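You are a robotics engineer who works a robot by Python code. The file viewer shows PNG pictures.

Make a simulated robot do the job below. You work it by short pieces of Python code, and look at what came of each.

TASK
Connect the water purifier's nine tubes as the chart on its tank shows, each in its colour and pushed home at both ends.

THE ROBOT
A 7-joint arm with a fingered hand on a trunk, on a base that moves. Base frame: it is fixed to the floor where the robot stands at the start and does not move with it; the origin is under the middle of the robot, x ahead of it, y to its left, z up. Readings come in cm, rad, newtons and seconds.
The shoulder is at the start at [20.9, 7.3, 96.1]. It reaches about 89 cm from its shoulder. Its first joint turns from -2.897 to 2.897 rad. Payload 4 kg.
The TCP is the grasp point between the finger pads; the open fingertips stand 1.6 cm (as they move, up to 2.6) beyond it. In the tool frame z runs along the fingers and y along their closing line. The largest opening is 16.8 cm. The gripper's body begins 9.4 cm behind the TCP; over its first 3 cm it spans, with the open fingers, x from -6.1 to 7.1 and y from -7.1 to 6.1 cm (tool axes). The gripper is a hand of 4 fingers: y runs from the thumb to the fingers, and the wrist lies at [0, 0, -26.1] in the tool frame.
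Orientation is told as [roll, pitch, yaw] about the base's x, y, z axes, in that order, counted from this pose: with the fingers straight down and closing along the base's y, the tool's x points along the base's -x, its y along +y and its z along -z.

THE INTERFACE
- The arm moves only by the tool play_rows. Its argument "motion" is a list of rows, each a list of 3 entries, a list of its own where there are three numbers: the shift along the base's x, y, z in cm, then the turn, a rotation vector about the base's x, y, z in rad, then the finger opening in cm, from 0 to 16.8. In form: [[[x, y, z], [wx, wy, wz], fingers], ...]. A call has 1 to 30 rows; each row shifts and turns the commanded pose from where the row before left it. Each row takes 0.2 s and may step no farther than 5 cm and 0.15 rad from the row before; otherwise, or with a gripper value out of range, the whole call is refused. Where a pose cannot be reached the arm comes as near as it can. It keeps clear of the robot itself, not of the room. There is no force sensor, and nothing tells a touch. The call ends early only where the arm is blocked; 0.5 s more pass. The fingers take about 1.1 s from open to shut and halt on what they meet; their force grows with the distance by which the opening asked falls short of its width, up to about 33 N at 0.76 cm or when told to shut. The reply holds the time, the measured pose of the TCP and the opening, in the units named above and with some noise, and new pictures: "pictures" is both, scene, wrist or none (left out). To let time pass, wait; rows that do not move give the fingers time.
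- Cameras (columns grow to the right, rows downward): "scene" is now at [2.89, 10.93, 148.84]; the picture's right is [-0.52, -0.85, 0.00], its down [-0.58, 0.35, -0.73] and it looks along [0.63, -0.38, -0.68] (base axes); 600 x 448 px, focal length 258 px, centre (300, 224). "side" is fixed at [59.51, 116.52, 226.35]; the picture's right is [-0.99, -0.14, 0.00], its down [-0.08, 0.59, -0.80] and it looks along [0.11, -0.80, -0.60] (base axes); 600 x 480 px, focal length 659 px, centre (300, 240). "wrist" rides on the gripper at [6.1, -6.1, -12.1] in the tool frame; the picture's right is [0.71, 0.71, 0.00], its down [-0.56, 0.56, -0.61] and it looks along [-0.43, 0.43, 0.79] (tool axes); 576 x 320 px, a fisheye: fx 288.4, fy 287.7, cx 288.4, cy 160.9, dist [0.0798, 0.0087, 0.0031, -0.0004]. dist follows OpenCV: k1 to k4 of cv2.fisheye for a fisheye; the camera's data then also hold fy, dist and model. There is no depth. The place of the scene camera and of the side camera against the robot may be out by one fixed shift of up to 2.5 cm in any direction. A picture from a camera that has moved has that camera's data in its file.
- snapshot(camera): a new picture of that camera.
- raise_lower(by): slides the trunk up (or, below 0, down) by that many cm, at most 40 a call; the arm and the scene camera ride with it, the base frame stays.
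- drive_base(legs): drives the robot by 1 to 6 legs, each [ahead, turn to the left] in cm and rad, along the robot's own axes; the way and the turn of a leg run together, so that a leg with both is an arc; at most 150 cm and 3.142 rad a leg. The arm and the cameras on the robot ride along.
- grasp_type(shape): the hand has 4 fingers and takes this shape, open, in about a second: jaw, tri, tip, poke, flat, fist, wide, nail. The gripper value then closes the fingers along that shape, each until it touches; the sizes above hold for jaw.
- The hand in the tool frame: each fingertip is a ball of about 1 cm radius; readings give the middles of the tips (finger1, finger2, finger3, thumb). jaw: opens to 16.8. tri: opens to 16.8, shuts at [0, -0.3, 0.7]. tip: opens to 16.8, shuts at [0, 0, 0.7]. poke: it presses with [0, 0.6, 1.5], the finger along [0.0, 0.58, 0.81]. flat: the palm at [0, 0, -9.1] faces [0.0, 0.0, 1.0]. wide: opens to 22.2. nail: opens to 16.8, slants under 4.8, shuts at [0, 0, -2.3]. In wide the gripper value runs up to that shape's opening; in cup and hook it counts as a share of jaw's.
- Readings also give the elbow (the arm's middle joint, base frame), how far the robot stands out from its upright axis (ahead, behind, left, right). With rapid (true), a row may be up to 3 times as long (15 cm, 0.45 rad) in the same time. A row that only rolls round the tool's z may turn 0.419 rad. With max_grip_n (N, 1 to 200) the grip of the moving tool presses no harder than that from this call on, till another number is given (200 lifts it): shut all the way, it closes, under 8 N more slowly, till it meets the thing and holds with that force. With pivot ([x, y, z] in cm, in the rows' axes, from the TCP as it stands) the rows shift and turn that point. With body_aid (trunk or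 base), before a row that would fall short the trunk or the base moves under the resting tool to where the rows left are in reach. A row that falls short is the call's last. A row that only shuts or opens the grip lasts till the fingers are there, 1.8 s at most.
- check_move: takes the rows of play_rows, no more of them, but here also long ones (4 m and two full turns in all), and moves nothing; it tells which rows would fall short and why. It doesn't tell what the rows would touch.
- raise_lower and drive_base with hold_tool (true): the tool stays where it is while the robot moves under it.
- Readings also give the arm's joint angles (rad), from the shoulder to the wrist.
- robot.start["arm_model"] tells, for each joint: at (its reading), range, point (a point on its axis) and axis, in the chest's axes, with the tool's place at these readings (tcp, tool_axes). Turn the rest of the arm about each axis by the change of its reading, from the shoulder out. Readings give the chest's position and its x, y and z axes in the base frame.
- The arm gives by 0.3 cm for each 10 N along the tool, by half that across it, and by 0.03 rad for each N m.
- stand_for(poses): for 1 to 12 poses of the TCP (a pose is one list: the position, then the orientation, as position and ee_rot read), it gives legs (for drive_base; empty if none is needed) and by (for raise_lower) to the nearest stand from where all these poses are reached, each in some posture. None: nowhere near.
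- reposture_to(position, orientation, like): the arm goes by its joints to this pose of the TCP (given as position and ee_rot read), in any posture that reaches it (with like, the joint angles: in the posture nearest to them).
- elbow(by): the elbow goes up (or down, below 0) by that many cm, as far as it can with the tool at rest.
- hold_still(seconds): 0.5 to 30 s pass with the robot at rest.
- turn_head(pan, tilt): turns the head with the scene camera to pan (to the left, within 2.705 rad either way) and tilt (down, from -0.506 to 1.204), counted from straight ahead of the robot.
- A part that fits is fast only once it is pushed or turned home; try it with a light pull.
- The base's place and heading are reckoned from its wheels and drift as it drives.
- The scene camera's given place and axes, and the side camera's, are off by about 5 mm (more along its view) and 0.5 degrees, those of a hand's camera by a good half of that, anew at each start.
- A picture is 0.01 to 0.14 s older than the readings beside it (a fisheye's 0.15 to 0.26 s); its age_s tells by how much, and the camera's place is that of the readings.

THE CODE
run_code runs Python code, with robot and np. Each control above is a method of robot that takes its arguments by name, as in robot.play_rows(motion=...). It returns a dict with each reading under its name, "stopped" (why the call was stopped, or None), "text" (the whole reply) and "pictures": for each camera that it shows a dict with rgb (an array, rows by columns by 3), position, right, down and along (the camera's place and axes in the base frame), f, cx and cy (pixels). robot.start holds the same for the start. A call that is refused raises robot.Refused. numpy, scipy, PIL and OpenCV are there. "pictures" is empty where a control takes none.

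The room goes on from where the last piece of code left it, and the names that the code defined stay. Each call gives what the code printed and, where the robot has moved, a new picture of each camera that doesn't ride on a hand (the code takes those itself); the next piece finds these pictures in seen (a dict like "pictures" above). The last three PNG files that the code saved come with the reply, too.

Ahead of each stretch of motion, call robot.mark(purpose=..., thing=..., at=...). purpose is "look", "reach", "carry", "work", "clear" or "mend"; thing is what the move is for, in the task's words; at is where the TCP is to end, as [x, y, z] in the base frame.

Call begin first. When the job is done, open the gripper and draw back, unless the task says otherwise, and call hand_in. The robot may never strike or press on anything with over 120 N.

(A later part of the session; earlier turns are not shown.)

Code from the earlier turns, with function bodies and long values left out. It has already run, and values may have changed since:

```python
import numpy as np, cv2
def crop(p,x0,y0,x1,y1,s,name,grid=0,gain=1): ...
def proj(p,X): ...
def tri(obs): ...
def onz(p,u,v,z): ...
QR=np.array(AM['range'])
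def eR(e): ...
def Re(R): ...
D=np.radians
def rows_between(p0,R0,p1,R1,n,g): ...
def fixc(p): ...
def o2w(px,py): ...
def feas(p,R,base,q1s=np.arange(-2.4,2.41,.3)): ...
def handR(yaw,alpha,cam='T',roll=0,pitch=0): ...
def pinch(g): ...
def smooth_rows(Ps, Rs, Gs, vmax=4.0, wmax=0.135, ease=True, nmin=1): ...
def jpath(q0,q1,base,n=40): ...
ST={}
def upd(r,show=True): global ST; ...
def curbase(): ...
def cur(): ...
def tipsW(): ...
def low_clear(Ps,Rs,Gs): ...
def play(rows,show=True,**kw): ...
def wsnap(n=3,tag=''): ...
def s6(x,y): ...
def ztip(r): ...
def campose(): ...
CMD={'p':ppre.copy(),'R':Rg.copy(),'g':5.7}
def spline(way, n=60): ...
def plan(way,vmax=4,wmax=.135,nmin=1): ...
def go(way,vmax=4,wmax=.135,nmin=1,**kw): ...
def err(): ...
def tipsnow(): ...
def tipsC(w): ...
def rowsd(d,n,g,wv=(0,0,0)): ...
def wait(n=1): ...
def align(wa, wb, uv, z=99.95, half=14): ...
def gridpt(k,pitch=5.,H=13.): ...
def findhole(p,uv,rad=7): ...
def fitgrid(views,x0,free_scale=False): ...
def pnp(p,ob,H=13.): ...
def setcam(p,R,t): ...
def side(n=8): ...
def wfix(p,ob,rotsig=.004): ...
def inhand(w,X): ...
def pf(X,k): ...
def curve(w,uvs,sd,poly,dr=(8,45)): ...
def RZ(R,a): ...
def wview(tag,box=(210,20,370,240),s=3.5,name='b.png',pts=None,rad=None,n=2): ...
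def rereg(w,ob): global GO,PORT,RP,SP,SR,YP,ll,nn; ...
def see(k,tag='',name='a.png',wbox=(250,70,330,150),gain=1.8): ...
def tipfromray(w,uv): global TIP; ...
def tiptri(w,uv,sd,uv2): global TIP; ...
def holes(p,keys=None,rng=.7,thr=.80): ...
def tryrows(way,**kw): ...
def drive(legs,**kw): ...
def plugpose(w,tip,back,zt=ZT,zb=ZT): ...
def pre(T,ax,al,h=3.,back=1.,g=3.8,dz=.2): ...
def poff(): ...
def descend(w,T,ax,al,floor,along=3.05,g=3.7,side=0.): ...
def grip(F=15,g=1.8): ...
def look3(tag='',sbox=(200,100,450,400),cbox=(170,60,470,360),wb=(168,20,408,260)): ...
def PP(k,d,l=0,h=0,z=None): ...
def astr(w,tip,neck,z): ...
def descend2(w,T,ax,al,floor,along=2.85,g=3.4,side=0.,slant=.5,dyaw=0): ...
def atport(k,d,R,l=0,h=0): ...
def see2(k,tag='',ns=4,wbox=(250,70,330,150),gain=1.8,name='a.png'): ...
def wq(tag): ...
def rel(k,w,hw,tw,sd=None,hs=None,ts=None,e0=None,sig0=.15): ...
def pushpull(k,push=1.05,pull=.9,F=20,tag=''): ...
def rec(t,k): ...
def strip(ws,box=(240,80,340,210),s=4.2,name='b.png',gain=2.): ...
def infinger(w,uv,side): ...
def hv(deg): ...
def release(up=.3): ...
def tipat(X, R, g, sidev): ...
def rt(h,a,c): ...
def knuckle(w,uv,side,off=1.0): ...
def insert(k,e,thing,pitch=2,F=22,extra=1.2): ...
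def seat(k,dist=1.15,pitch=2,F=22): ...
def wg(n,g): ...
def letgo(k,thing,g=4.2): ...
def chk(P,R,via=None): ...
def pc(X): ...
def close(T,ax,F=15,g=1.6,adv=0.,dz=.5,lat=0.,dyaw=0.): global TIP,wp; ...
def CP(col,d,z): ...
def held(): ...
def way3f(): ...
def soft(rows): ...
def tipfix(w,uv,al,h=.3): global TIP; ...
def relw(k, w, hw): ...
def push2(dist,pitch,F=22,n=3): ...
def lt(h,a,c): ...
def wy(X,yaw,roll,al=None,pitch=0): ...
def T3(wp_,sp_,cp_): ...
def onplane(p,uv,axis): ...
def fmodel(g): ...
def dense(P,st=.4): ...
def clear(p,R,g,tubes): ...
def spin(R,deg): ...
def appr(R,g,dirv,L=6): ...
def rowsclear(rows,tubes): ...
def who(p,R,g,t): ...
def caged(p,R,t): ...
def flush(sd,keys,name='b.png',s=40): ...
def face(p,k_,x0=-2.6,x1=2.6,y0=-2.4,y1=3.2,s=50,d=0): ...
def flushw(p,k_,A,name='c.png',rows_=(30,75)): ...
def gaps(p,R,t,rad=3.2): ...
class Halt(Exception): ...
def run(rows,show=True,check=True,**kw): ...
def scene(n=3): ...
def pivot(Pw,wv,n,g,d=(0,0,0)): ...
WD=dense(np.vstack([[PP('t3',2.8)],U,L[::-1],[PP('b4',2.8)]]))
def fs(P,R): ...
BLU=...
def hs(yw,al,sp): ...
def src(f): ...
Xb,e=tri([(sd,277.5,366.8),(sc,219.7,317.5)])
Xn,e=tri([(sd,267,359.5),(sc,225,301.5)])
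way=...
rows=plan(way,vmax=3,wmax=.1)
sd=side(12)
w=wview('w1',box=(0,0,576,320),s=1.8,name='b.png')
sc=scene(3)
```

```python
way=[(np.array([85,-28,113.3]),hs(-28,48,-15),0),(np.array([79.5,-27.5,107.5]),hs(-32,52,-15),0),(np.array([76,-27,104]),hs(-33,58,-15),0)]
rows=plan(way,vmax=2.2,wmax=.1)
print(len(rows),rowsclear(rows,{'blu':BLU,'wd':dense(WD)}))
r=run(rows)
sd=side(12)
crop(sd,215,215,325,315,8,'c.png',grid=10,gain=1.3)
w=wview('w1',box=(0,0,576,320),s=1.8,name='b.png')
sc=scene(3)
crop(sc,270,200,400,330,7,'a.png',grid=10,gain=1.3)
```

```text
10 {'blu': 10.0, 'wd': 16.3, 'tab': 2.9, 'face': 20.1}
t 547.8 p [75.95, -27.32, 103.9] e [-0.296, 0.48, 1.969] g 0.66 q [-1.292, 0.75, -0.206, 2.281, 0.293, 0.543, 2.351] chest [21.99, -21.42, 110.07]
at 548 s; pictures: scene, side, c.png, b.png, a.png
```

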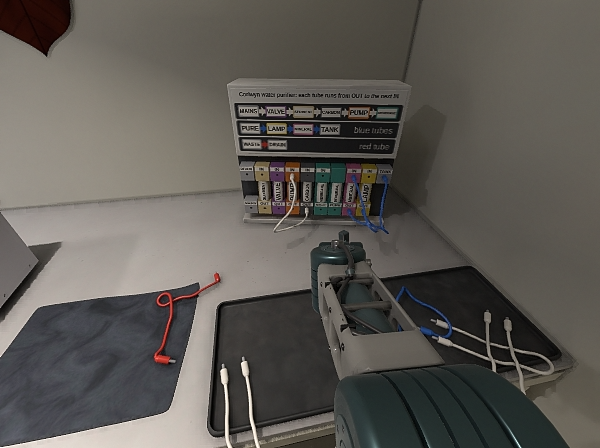

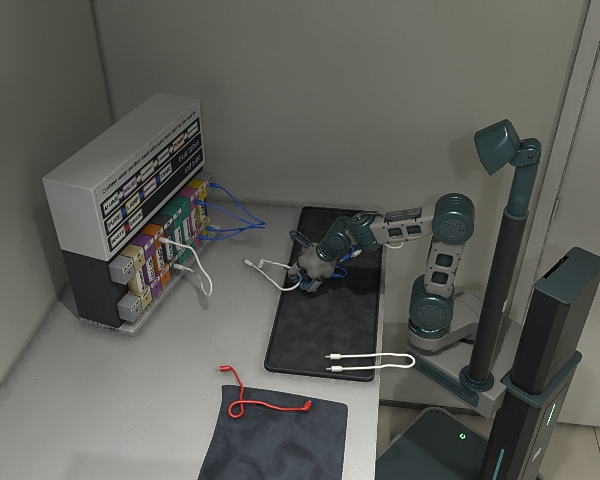

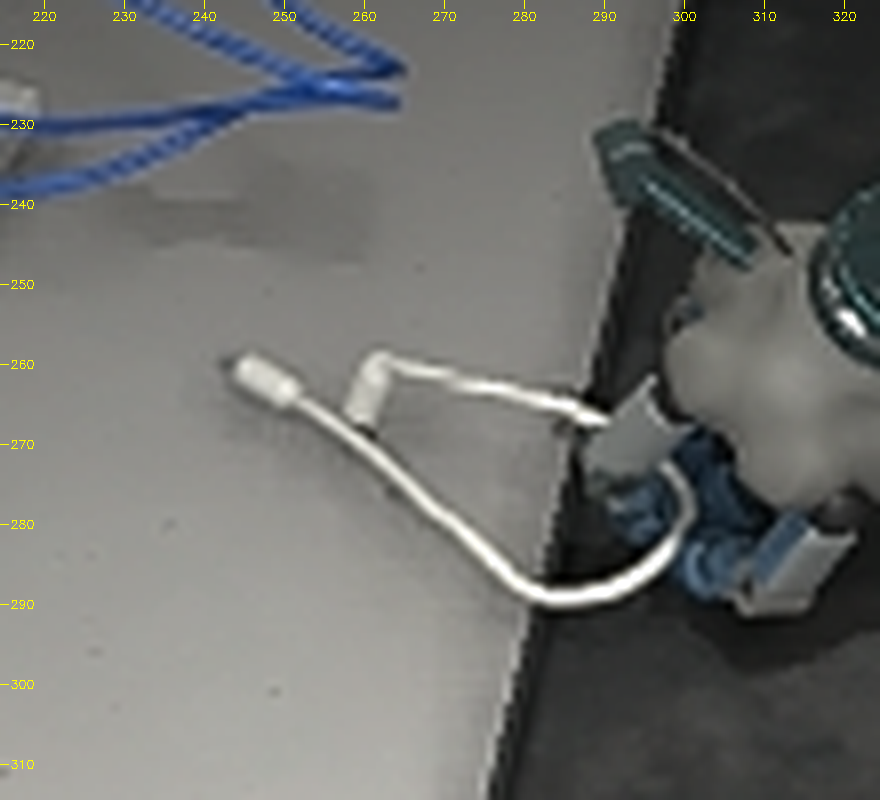

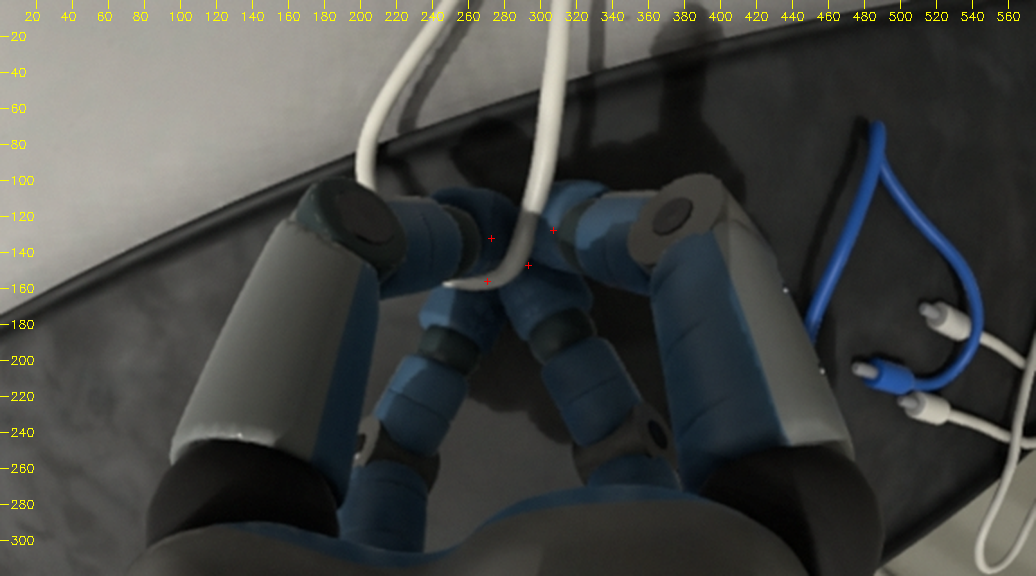

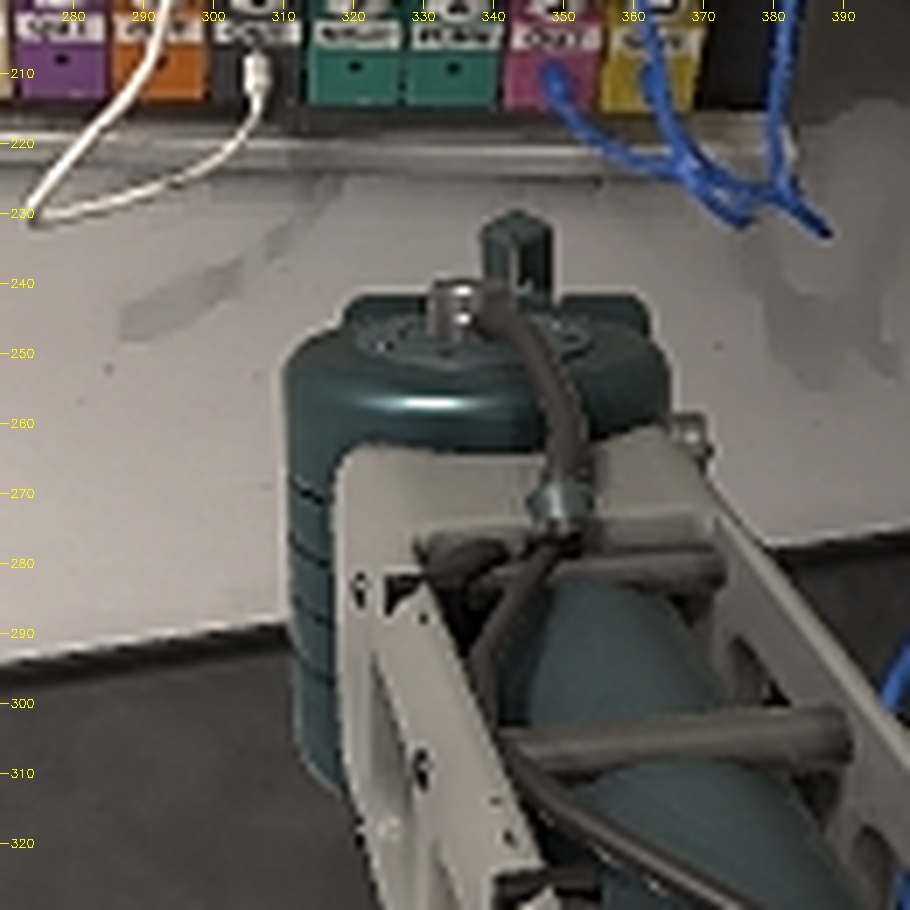

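```python
LA=curve(w,[(298,120),(304,80),(307,40),(310,2)],sd,[(296,271),(290,267),(284,265),(274,262.5),(262,259.5)],dr=(8,35)); print(LA.round(1))
print(curve(w,[(203,98),(208,65),(225,30),(247,2)],sd,[(298,282),(292,288),(284,289.5),(278,287),(270,279),(262,272),(251,264)],dr=(8,45)).round(1))
for z in (99.8,101,102,103): print(z,onz(sd,262,259.5,z).round(1))
print('tipA',onz(sd,259.5,269,99.4).round(1),'B',onz(sd,242.5,260,99.7).round(1),onz(sd,251,264,99.75).round(1))
crop(sd,238,250,278,280,22,'c.png',grid=5,gain=1.2)
```

```text
[[ 77.2 -27.9 105.4]
 [ 78.8 -28.8 105.4]
 [ 80.5 -29.6 105.5]
 [ 82.4 -30.5 105.2]]
[[ 80.2 -23.9 101.6]
 [ 82.  -24.8 101.2]
 [ 83.7 -26.4 101.2]
 [ 85.1 -28.3 100.8]]
99.8 [ 89.5 -38.7  99.8]
101 [ 89.2 -37.2 101. ]
102 [ 89. -36. 102.]
103 [ 88.7 -34.8 103. ]
tipA [ 89.6 -34.6  99.4] B [ 95.4 -37.8  99.7] [ 92.5 -36.2  99.8]
at 548 s; pictures: c.png
```

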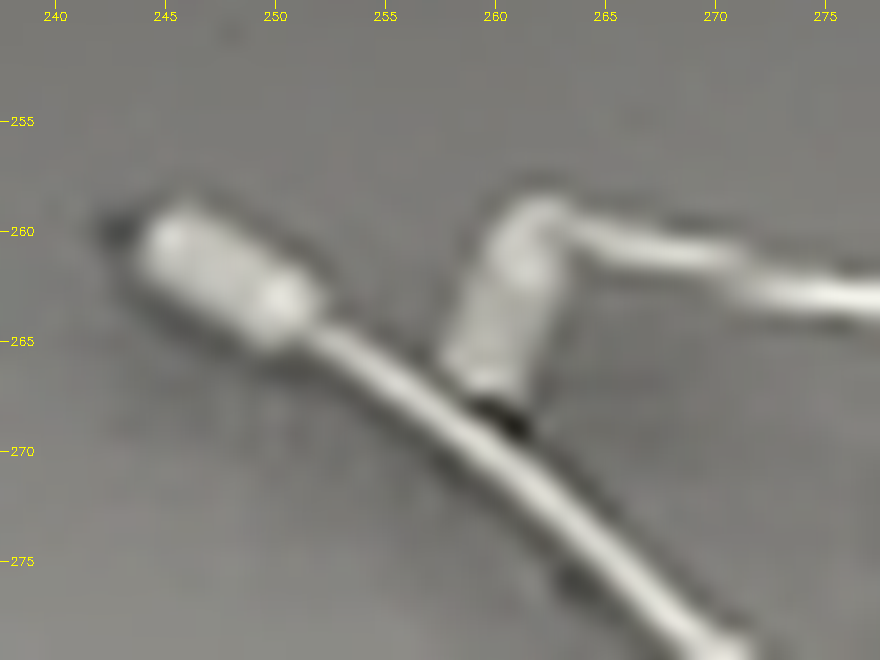

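```python
robot.mark(purpose='carry',thing='white tube',at=[76,-27,102.5])
r=go([(np.array([75.9,-27,102.4]),hs(-33,63,-15),0.3)],vmax=1.2)
robot.mark(purpose='reach',thing='white tube, standing plug',at=[88,-33.5,103])
rows=rowsd([0,0,.1],1,1.8)+rowsd([0,0,.1],1,3.4)+rowsd([0,0,0],1,3.4)
r=run(rows,show=False)
way=[(np.array([76,-27,105.5]),hs(-32,65,-12),3.4),(np.array([79.5,-29,108.5]),hs(-29,66,-6),3.4),(np.array([84.5,-31.5,108.5]),hs(-26,66,0),3.4)]
r=go(way,vmax=2.2)
sd=side(12)
crop(sd,215,215,325,315,8,'c.png',grid=10,gain=1.3)
w=wview('w1',box=(150,0,430,230),s=3.5,name='b.png')
```

```text
t 548.9 p [75.86, -27.26, 102.5] e [-0.251, 0.408, 1.988] g 0.66 q [-1.253, 0.744, -0.159, 2.246, 0.244, 0.607, 2.354] chest [21.98, -21.44, 110.07]  
t 552.6 p [84.67, -31.88, 108.43] e [-0.298, 0.294, 1.864] g 3.47 q [-1.056, 0.639, 0.082, 1.744, 0.152, 0.906, 2.44] chest [22.01, -21.43, 110.07]
at 553 s; pictures: scene, side, c.png, b.png
```

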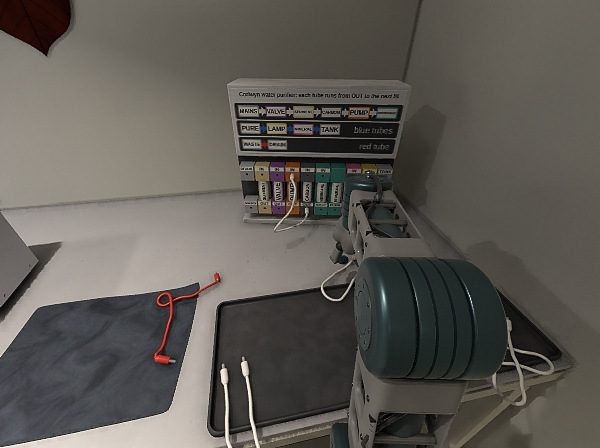

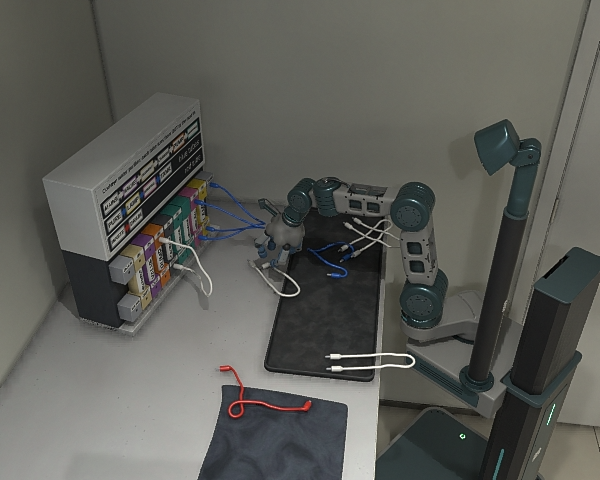

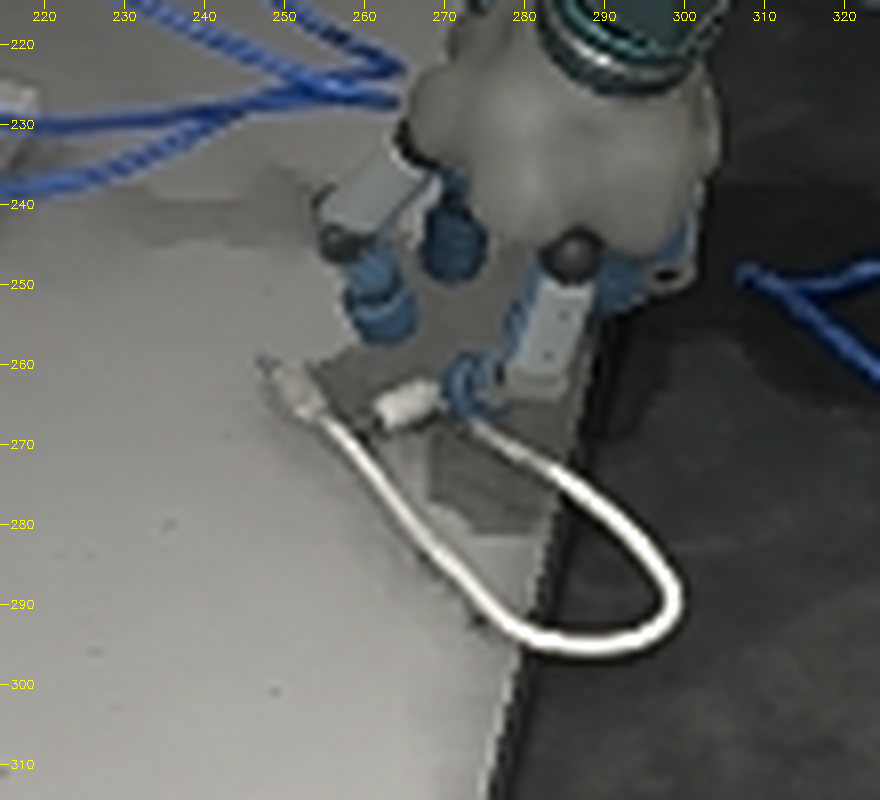

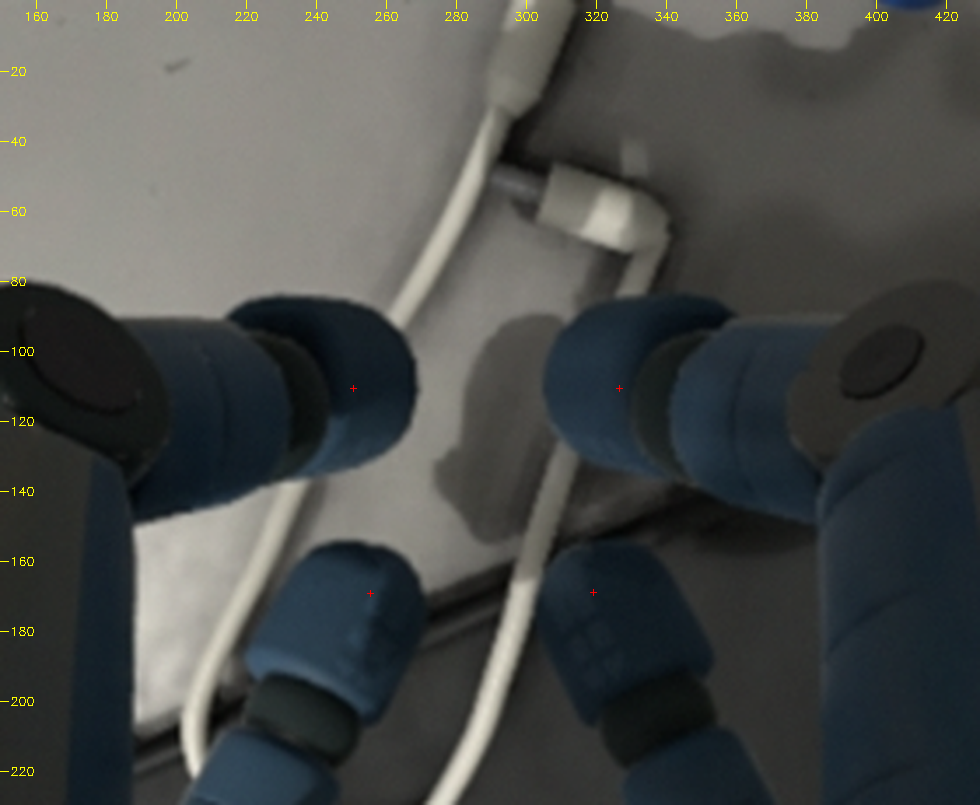

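```python
crop(sd,238,250,288,285,18,'c.png',grid=5,gain=1.2)
crop(w,260,0,360,100,9,'b.png',grid=10,gain=1.8)
X1=T3((291,50),(259.7,268.3),None); X2=T3((306,54.5),(262,266.5),None)
print(curve(w,[(336,70),(330,84),(311,130),(302,160),(292,200),(278,228)],sd,[(270,264),(274,268),(281,272),(289,277.5),(296,284),(299,290)],dr=(8,35)).round(1))
for z in (99.75,100.2,100.7,101.2): print(z,onz(w,338,64,z).round(1),proj(sd,onz(w,338,64,z)[None]).round(1))
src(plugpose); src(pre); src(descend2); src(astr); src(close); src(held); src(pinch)
```

```text
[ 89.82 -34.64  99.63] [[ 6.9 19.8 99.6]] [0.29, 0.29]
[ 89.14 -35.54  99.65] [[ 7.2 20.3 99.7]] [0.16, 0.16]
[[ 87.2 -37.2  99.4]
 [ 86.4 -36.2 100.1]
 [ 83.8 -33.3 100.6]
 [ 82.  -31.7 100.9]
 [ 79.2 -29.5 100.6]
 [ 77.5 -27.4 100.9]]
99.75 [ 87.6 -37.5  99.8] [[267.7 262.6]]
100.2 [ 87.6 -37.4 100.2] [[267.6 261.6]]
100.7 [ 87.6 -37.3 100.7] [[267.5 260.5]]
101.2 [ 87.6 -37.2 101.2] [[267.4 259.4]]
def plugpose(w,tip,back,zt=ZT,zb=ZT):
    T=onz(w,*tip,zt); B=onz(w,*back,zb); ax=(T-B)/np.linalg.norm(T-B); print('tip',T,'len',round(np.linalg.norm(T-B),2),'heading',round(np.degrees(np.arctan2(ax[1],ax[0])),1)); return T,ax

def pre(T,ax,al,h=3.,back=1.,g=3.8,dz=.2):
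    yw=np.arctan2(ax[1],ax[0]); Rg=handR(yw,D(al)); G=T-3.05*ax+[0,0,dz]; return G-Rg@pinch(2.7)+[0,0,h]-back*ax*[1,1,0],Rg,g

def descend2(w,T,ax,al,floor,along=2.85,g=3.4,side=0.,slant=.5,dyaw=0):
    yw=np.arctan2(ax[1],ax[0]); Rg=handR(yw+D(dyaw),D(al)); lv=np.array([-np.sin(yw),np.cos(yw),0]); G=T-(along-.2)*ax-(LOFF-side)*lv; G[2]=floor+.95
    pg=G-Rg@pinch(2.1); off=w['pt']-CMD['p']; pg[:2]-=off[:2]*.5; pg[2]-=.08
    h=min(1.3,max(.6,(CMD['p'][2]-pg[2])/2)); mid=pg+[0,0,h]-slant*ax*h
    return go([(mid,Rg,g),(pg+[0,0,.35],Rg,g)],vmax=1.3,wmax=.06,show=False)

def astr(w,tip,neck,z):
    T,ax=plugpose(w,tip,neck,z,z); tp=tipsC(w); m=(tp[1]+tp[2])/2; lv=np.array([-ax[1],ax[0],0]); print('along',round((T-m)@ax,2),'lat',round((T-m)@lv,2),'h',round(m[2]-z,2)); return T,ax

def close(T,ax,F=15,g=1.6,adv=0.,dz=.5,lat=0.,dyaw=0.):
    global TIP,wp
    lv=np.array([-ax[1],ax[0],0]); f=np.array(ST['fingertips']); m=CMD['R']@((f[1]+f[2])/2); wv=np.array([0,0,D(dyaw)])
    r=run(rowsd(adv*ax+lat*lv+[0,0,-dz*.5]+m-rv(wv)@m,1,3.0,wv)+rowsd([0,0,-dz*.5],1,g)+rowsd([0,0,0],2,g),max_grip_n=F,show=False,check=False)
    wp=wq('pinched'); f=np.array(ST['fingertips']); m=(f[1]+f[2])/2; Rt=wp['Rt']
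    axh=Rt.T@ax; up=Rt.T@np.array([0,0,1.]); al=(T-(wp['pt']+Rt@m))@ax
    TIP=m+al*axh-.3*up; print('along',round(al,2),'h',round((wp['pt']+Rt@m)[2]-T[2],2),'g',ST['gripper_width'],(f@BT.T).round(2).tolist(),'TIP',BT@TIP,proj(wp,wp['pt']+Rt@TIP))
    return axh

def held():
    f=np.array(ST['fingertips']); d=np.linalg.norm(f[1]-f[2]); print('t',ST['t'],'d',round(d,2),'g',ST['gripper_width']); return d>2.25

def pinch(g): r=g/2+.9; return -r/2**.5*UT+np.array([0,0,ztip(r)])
at 553 s; pictures: c.png, b.png
```

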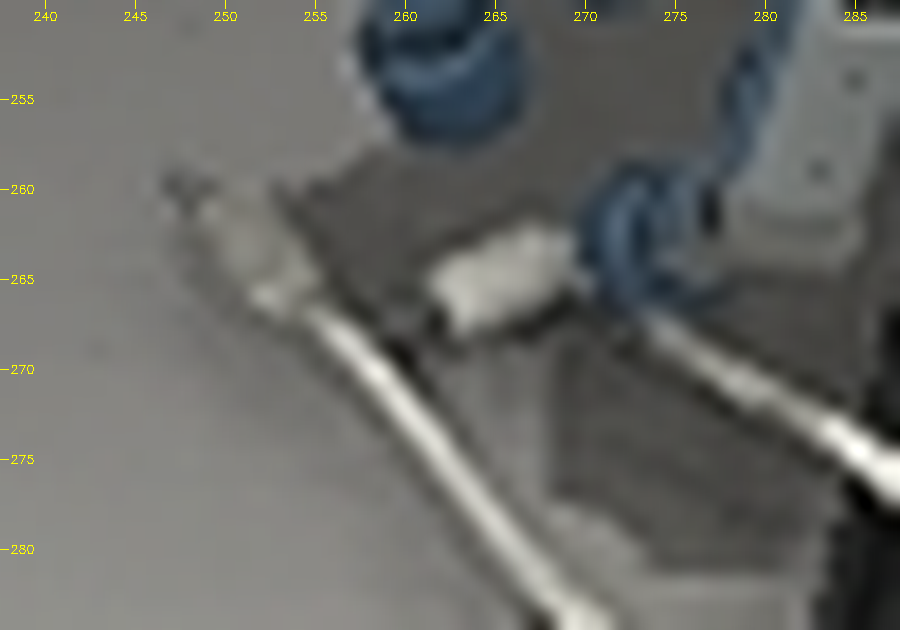

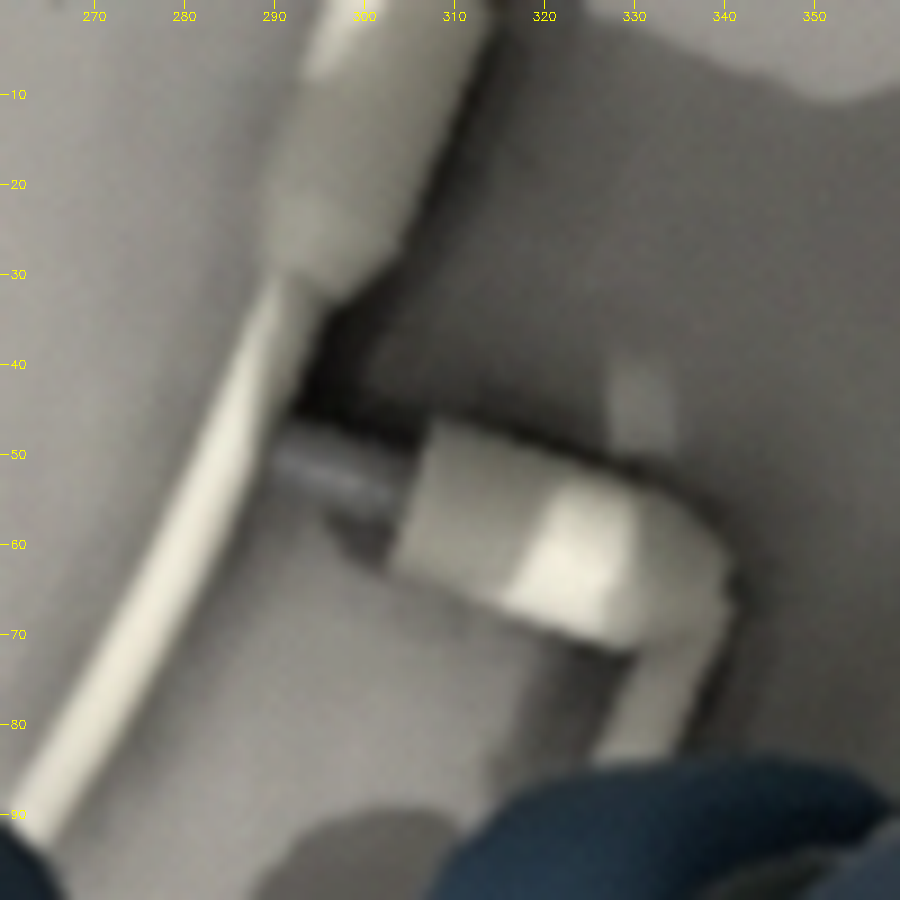

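```python
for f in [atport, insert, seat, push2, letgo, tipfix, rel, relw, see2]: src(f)
NA=onz(w,337,66,99.75); print(NA)
uA=np.array([np.cos(D(-47)),np.sin(D(-47)),0]); lA=np.array([-uA[1],uA[0],0])
for nm,X in [('Atip',onz(w,290,50,99.75)),('Bneck',onz(w,293,32,99.75)),('legB',onz(w,264,90,99.9)),('legB2',onz(w,232,140,100.5)),('legB3',onz(w,207,198,100.9)),('legA',onz(w,311,130,100.4)),('legA2',onz(w,302,160,100.85))]:
    print(nm,X.round(1),round((X-NA)@uA,1),round((X-NA)@lA,1))
Rg=handR(D(-47),D(37))
G=NA-2.7*uA+.5*lA; G[2]=99.05+1.1
pg=G-Rg@pinch(3.4); print(pg)
way=[(pg+[0,0,4.5]-1*uA,handR(D(-40),D(47)),3.4),(pg+[0,0,1.6],Rg,3.4)]
rows=plan(way,vmax=2.5); print(len(rows),robot.check_move(motion=rows)['text'][:300],rowsclear(rows,{'blu':BLU}))
```

```text
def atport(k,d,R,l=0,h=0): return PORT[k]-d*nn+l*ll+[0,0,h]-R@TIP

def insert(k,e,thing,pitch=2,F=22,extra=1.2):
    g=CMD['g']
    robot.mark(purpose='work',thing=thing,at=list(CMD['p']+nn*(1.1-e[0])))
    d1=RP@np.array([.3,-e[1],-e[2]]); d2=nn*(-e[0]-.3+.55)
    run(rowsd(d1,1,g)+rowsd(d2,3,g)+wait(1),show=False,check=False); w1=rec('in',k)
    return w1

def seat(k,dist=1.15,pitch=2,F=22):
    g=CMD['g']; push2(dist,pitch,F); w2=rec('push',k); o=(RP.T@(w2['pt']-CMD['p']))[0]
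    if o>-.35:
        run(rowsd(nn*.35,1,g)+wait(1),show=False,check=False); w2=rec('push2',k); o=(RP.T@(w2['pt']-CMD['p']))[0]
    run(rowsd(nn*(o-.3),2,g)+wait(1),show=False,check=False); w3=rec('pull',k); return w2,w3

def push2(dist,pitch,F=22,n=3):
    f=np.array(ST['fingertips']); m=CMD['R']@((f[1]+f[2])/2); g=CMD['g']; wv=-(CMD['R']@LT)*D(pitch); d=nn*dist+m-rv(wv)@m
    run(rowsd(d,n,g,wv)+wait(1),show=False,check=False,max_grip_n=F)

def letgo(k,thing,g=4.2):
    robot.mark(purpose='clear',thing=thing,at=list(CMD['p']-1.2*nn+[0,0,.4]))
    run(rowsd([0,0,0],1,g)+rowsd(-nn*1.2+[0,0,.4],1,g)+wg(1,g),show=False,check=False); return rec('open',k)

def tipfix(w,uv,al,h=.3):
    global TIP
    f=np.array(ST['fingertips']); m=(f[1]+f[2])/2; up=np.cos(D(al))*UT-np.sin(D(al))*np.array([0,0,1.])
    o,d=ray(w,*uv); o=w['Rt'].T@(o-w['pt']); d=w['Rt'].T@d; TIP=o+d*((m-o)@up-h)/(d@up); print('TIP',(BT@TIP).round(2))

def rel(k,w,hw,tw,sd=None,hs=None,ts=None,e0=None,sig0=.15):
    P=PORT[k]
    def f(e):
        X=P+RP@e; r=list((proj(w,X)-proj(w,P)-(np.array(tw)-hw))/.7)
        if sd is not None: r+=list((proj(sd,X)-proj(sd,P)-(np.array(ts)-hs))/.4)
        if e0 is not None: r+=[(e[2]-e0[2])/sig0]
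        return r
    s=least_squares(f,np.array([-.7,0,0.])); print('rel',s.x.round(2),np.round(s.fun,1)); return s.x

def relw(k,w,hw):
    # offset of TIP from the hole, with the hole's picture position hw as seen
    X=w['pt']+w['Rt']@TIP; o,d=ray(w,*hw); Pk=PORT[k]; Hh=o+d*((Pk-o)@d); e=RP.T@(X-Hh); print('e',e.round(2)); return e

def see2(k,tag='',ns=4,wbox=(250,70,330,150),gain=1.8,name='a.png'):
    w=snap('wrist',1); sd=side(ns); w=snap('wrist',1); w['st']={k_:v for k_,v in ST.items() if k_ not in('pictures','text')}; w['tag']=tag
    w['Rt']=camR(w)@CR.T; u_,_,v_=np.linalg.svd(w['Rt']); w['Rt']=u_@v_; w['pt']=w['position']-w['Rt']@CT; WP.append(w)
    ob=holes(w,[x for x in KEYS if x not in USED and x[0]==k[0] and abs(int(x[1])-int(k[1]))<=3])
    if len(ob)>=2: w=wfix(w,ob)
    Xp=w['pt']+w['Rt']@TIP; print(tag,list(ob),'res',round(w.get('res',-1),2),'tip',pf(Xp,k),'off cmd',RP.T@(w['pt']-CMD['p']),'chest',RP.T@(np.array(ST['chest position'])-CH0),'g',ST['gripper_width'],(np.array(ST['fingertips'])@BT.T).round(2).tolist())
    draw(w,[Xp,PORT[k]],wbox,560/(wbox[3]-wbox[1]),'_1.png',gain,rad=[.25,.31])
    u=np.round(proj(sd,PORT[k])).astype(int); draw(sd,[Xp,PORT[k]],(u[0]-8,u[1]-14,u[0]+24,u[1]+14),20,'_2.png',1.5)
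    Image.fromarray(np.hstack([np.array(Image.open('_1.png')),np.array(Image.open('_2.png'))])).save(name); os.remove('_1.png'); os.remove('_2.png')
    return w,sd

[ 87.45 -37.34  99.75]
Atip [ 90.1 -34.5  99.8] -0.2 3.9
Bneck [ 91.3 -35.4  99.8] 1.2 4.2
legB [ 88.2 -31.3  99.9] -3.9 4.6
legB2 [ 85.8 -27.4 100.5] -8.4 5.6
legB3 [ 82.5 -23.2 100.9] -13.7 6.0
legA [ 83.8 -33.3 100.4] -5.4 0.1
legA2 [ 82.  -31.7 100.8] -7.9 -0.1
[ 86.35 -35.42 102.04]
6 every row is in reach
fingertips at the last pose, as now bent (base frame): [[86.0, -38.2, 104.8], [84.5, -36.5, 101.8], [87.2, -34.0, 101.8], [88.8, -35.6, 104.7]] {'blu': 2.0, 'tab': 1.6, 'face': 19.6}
at 553 s; pictures: scene, side
```

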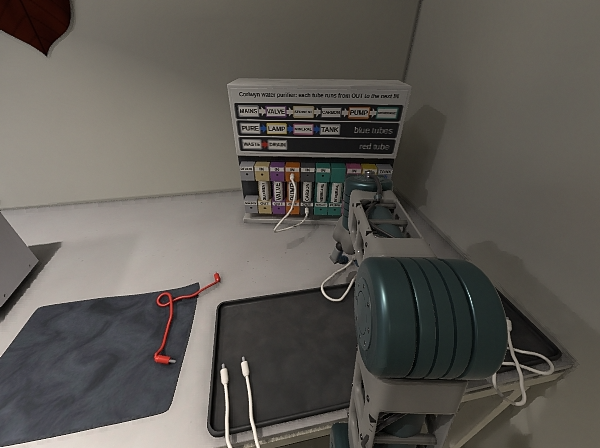

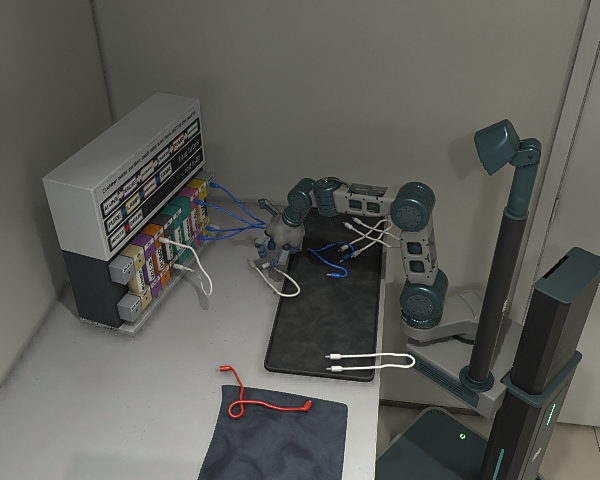

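```python
RIM=dense([[80.7,4,100.2],[80.7,-68,100.2]])
for al in (40,45,48,52):
    Rg=handR(D(-45),D(al)); G=NA-2.5*uA+.45*lA; G[2]=99.05+1.25; pg=G-Rg@pinch(3.4); print(al,clear(pg,Rg,3.4,{'rim':RIM,'blu':BLU}))
Rg=handR(D(-45),D(48)); G=NA-2.5*uA+.45*lA; G[2]=99.05+1.35; pg=G-Rg@pinch(3.4)
way=[(pg+[0,0,3.3]-.6*uA,handR(D(-40),D(53)),3.4),(pg+[0,0,.1],Rg,3.4)]
robot.mark(purpose='reach',thing='white tube, kinked plug',at=[float(x) for x in pg+3*uA])
r=go(way,vmax=1.8,wmax=.1)
w=wview('comb0',box=(190,70,390,230),s=5,name='b.png'); print(tipsC(w).round(2))
```

```text
40 {'rim': -0.1, 'blu': 3.4, 'tab': 0.2, 'face': 19.3}
45 {'rim': 0.3, 'blu': 2.9, 'tab': 0.2, 'face': 19.1}
48 {'rim': 0.5, 'blu': 2.7, 'tab': 0.2, 'face': 19.0}
52 {'rim': 0.7, 'blu': 2.3, 'tab': 0.2, 'face': 18.7}
t 554.6 p [86.68, -36.13, 102.36] e [-0.568, 0.493, 1.426] g 3.47 q [-1.199, 0.686, 0.222, 1.967, 0.443, 0.302, 2.733] chest [22.0, -21.44, 110.07]  
[[ 86.73 -38.71 103.11]
 [ 84.84 -36.64 100.63]
 [ 87.39 -34.05 100.66]
 [ 89.41 -36.04 103.05]]
at 555 s; pictures: scene, side, b.png
```

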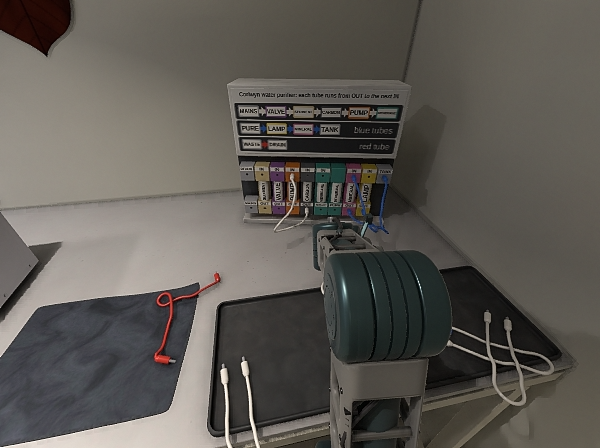

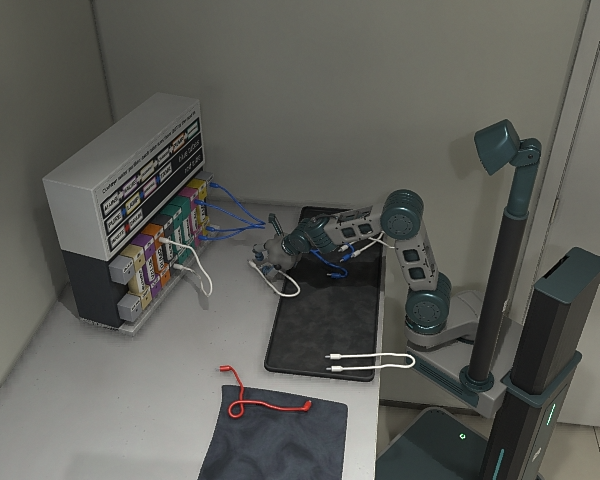

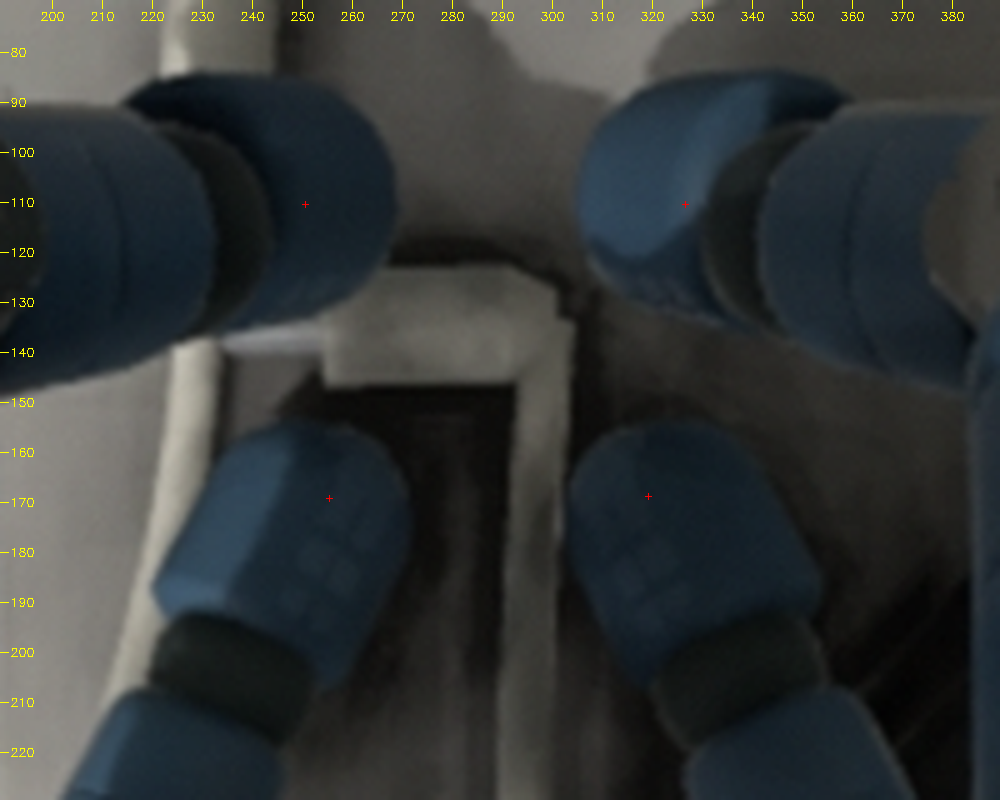

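```python
print(QR)
robot.mark(purpose='mend',thing='white tube, kinked plug (comb it straight)',at=[float(x) for x in CMD['p']+2.4*uA])
r=run(rowsd(.4*uA+[0,0,-.35],1,3.4)+rowsd(2.0*uA,4,3.4)+wg(1,3.4))
w=wview('comb1',box=(190,70,390,230),s=5,name='b.png'); print(tipsC(w).round(2))
sd=side(8)
crop(sd,215,215,325,315,8,'c.png',grid=10,gain=1.3)
```

```text
[[-2.86  2.86]
 [-2.36  2.36]
 [-1.47  2.06]
 [ 0.03  2.57]
 [-1.47  1.47]
 [-2.01  2.01]
 [-3.    3.  ]]
t 556.1 p [88.2, -37.85, 101.84] e [-0.565, 0.494, 1.425] g 3.42 q [-1.154, 0.67, 0.272, 1.911, 0.424, 0.302, 2.714] chest [21.99, -21.44, 110.07]  
[[ 88.23 -40.39 102.61]
 [ 86.24 -38.43 100.18]
 [ 88.88 -35.72 100.17]
 [ 90.91 -37.72 102.55]]
at 556 s; pictures: scene, side, b.png, c.png
```

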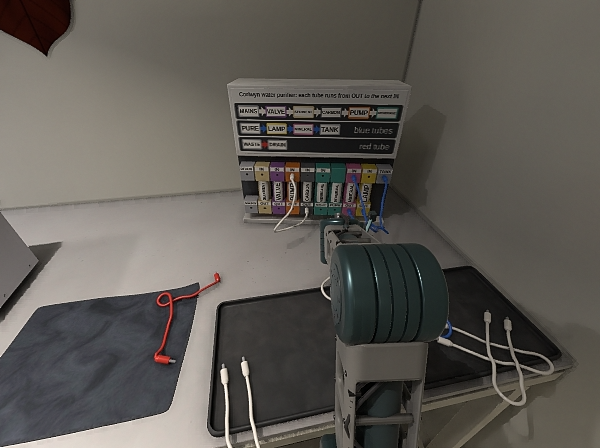

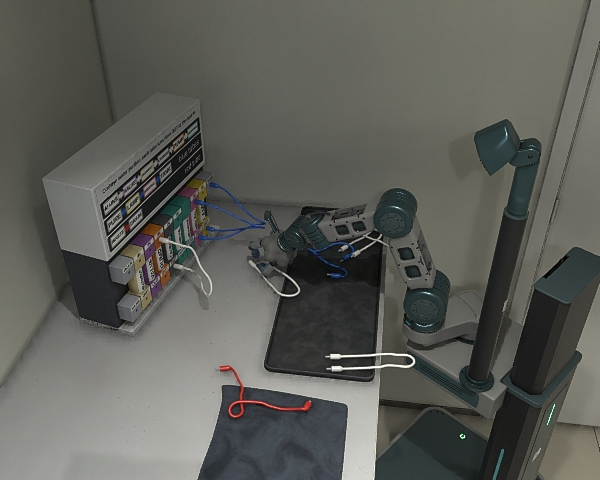

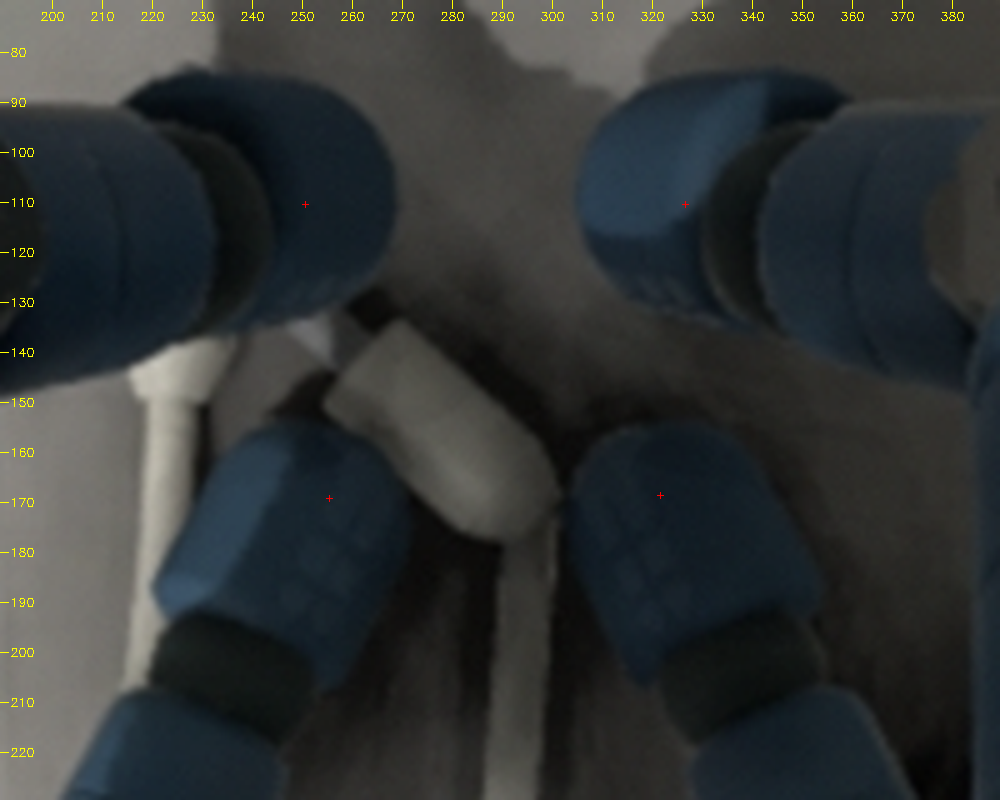

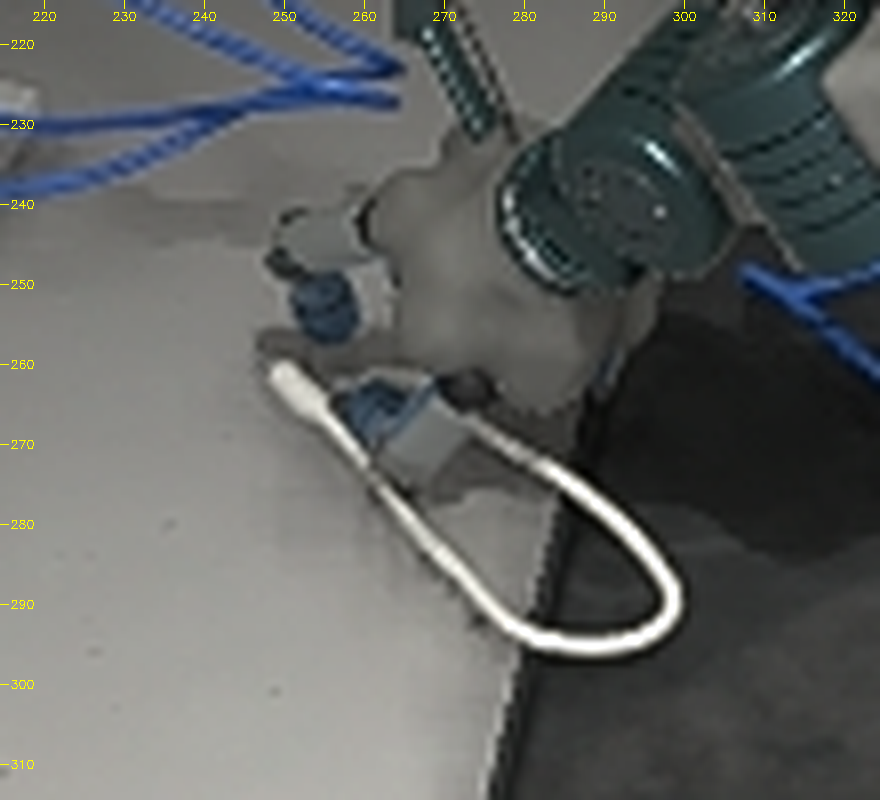

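```python
N=onz(w,296,173,99.75); Tt=onz(w,250,133,99.75); print(N,Tt,np.degrees(np.arctan2(*(Tt-N)[1::-1])),np.linalg.norm(Tt-N))
hd=D(-16); ax=np.array([np.cos(hd),np.sin(hd),0]); Rg=handR(hd,D(36))
f=np.array(ST['fingertips']); m=(f[1]+f[2])/2
G=N+.55*ax; G[2]=100.35
off=w['pt']-CMD['p']; print(off)
pg=G-Rg@m-off*[1,1,0]
Rm=handR(D(-30),D(42)); Gm=(G+w['pt']+w['Rt']@m)/2; pm=Gm-Rm@m-off*[1,1,0]
print(clear(pg,Rg,3.4,{'rim':RIM,'blu':BLU}),clear(pm,Rm,3.4,{'rim':RIM,'blu':BLU}))
robot.mark(purpose='reach',thing='white tube, first plug',at=[float(x) for x in pg])
r=go([(pm+[0,0,.1],Rm,3.4),(pg+[0,0,.1],Rg,3.4)],vmax=1,wmax=.1)
w=wview('comb2',box=(220,90,360,210),s=7,name='b.png'); print(tipsC(w).round(2))
```

```text
[ 87.1  -37.23  99.75] [ 90.7  -36.97  99.75] 4.0785106777041005 3.60885576993034
[-0.05 -0.1  -0.05]
{'rim': 0.1, 'blu': 1.3, 'tab': 0.2, 'face': 18.0} {'rim': 0.3, 'blu': 1.3, 'tab': 0.1, 'face': 17.4}
t 558.0 p [88.31, -37.5, 102.63] e [-0.757, 0.615, 1.83] g 3.42 q [-0.991, 0.834, 0.084, 2.276, -0.159, -0.141, 2.203] chest [22.03, -21.42, 109.95]  
[[ 89.4  -39.76 103.89]
 [ 87.34 -38.9  101.07]
 [ 88.25 -35.52 100.9 ]
 [ 90.47 -36.13 103.81]]
at 558 s; pictures: scene, side, b.png
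```

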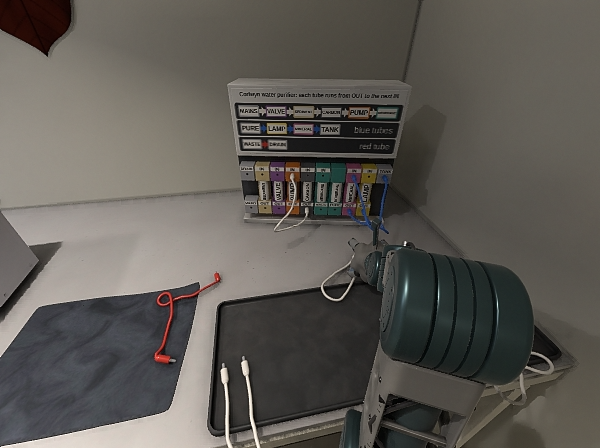

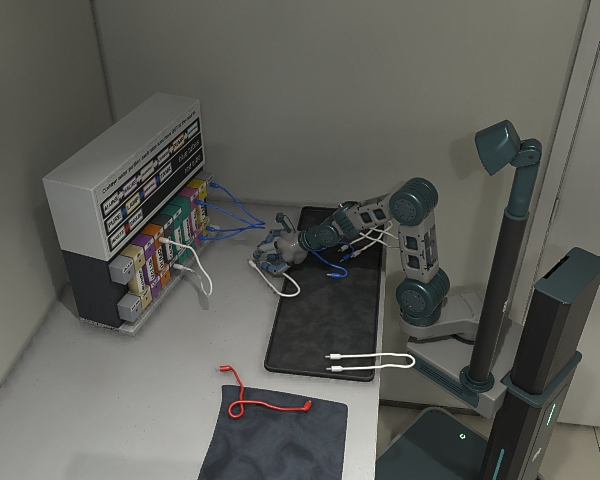

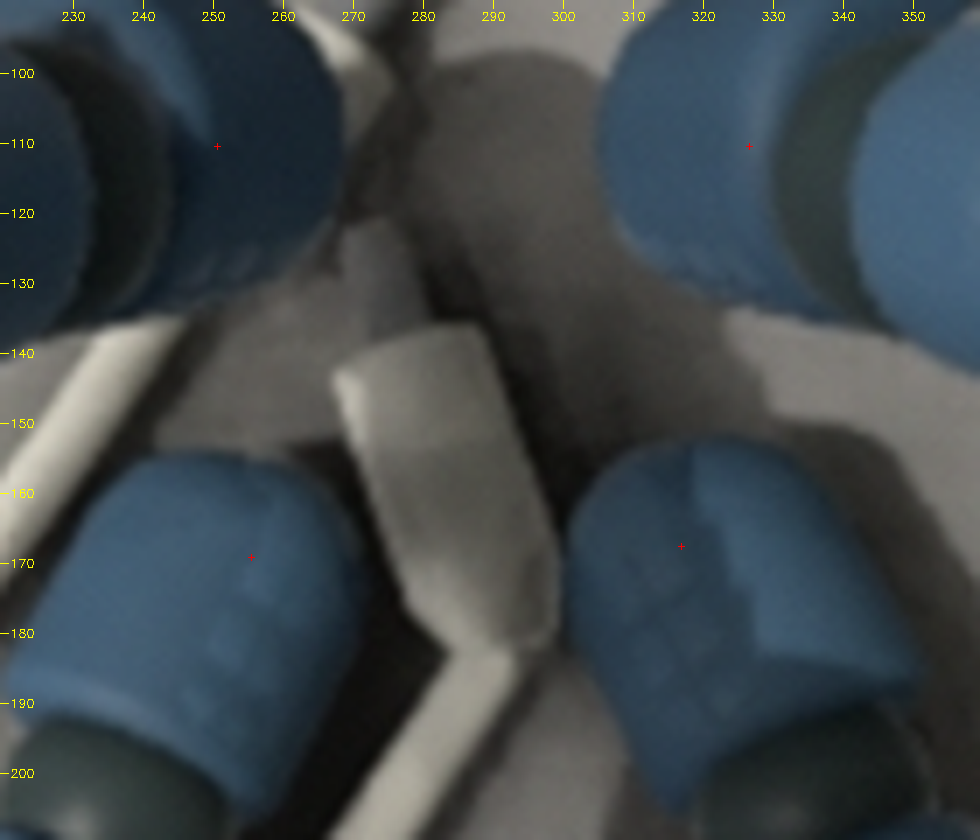

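```python
print(w['pt']-CMD['p'])
T,axp=plugpose(w,(273.5,121),(289,181),99.75,99.75)
N=onz(w,289,182,99.75)
hd=D(-1); ax=np.array([np.cos(hd),np.sin(hd),0]); Rg=handR(hd,D(37))
m=pinch(3.4)
G=N+.6*axp; G[2]=100.5
pg=G-Rg@m-off*[1,1,0]
print(pg,CMD['p'],clear(pg,Rg,3.4,{'rim':RIM,'blu':BLU}))
r=go([((CMD['p']+pg)/2+[0,0,.5],handR(D(-10),D(38)),3.4),(pg,Rg,3.4)],vmax=1,wmax=.1)
w=wview('comb3',box=(220,90,360,210),s=7,name='b.png'); print(tipsC(w).round(2),w['pt']-CMD['p'])
```

```text
[ 0.08 -0.06  0.47]
tip [ 91.34 -37.39  99.75] len 4.06 heading -1.9
[ 88.43 -37.17 102.39] [ 88.26 -37.37 102.29] {'rim': 1.0, 'blu': 0.8, 'tab': 0.4, 'face': 17.5}
t 559.3 p [88.47, -37.37, 102.5] e [-0.753, 0.594, 2.088] g 3.48 q [-0.789, 0.801, 0.101, 2.274, -0.49, -0.044, 1.922] chest [22.08, -21.45, 109.95]  
[[ 90.04 -39.23 103.58]
 [ 87.67 -39.09 100.61]
 [ 87.8  -35.38 100.69]
 [ 90.15 -35.44 103.56]] [-0.02 -0.05  0.12]
at 560 s; pictures: scene, side, b.png
```

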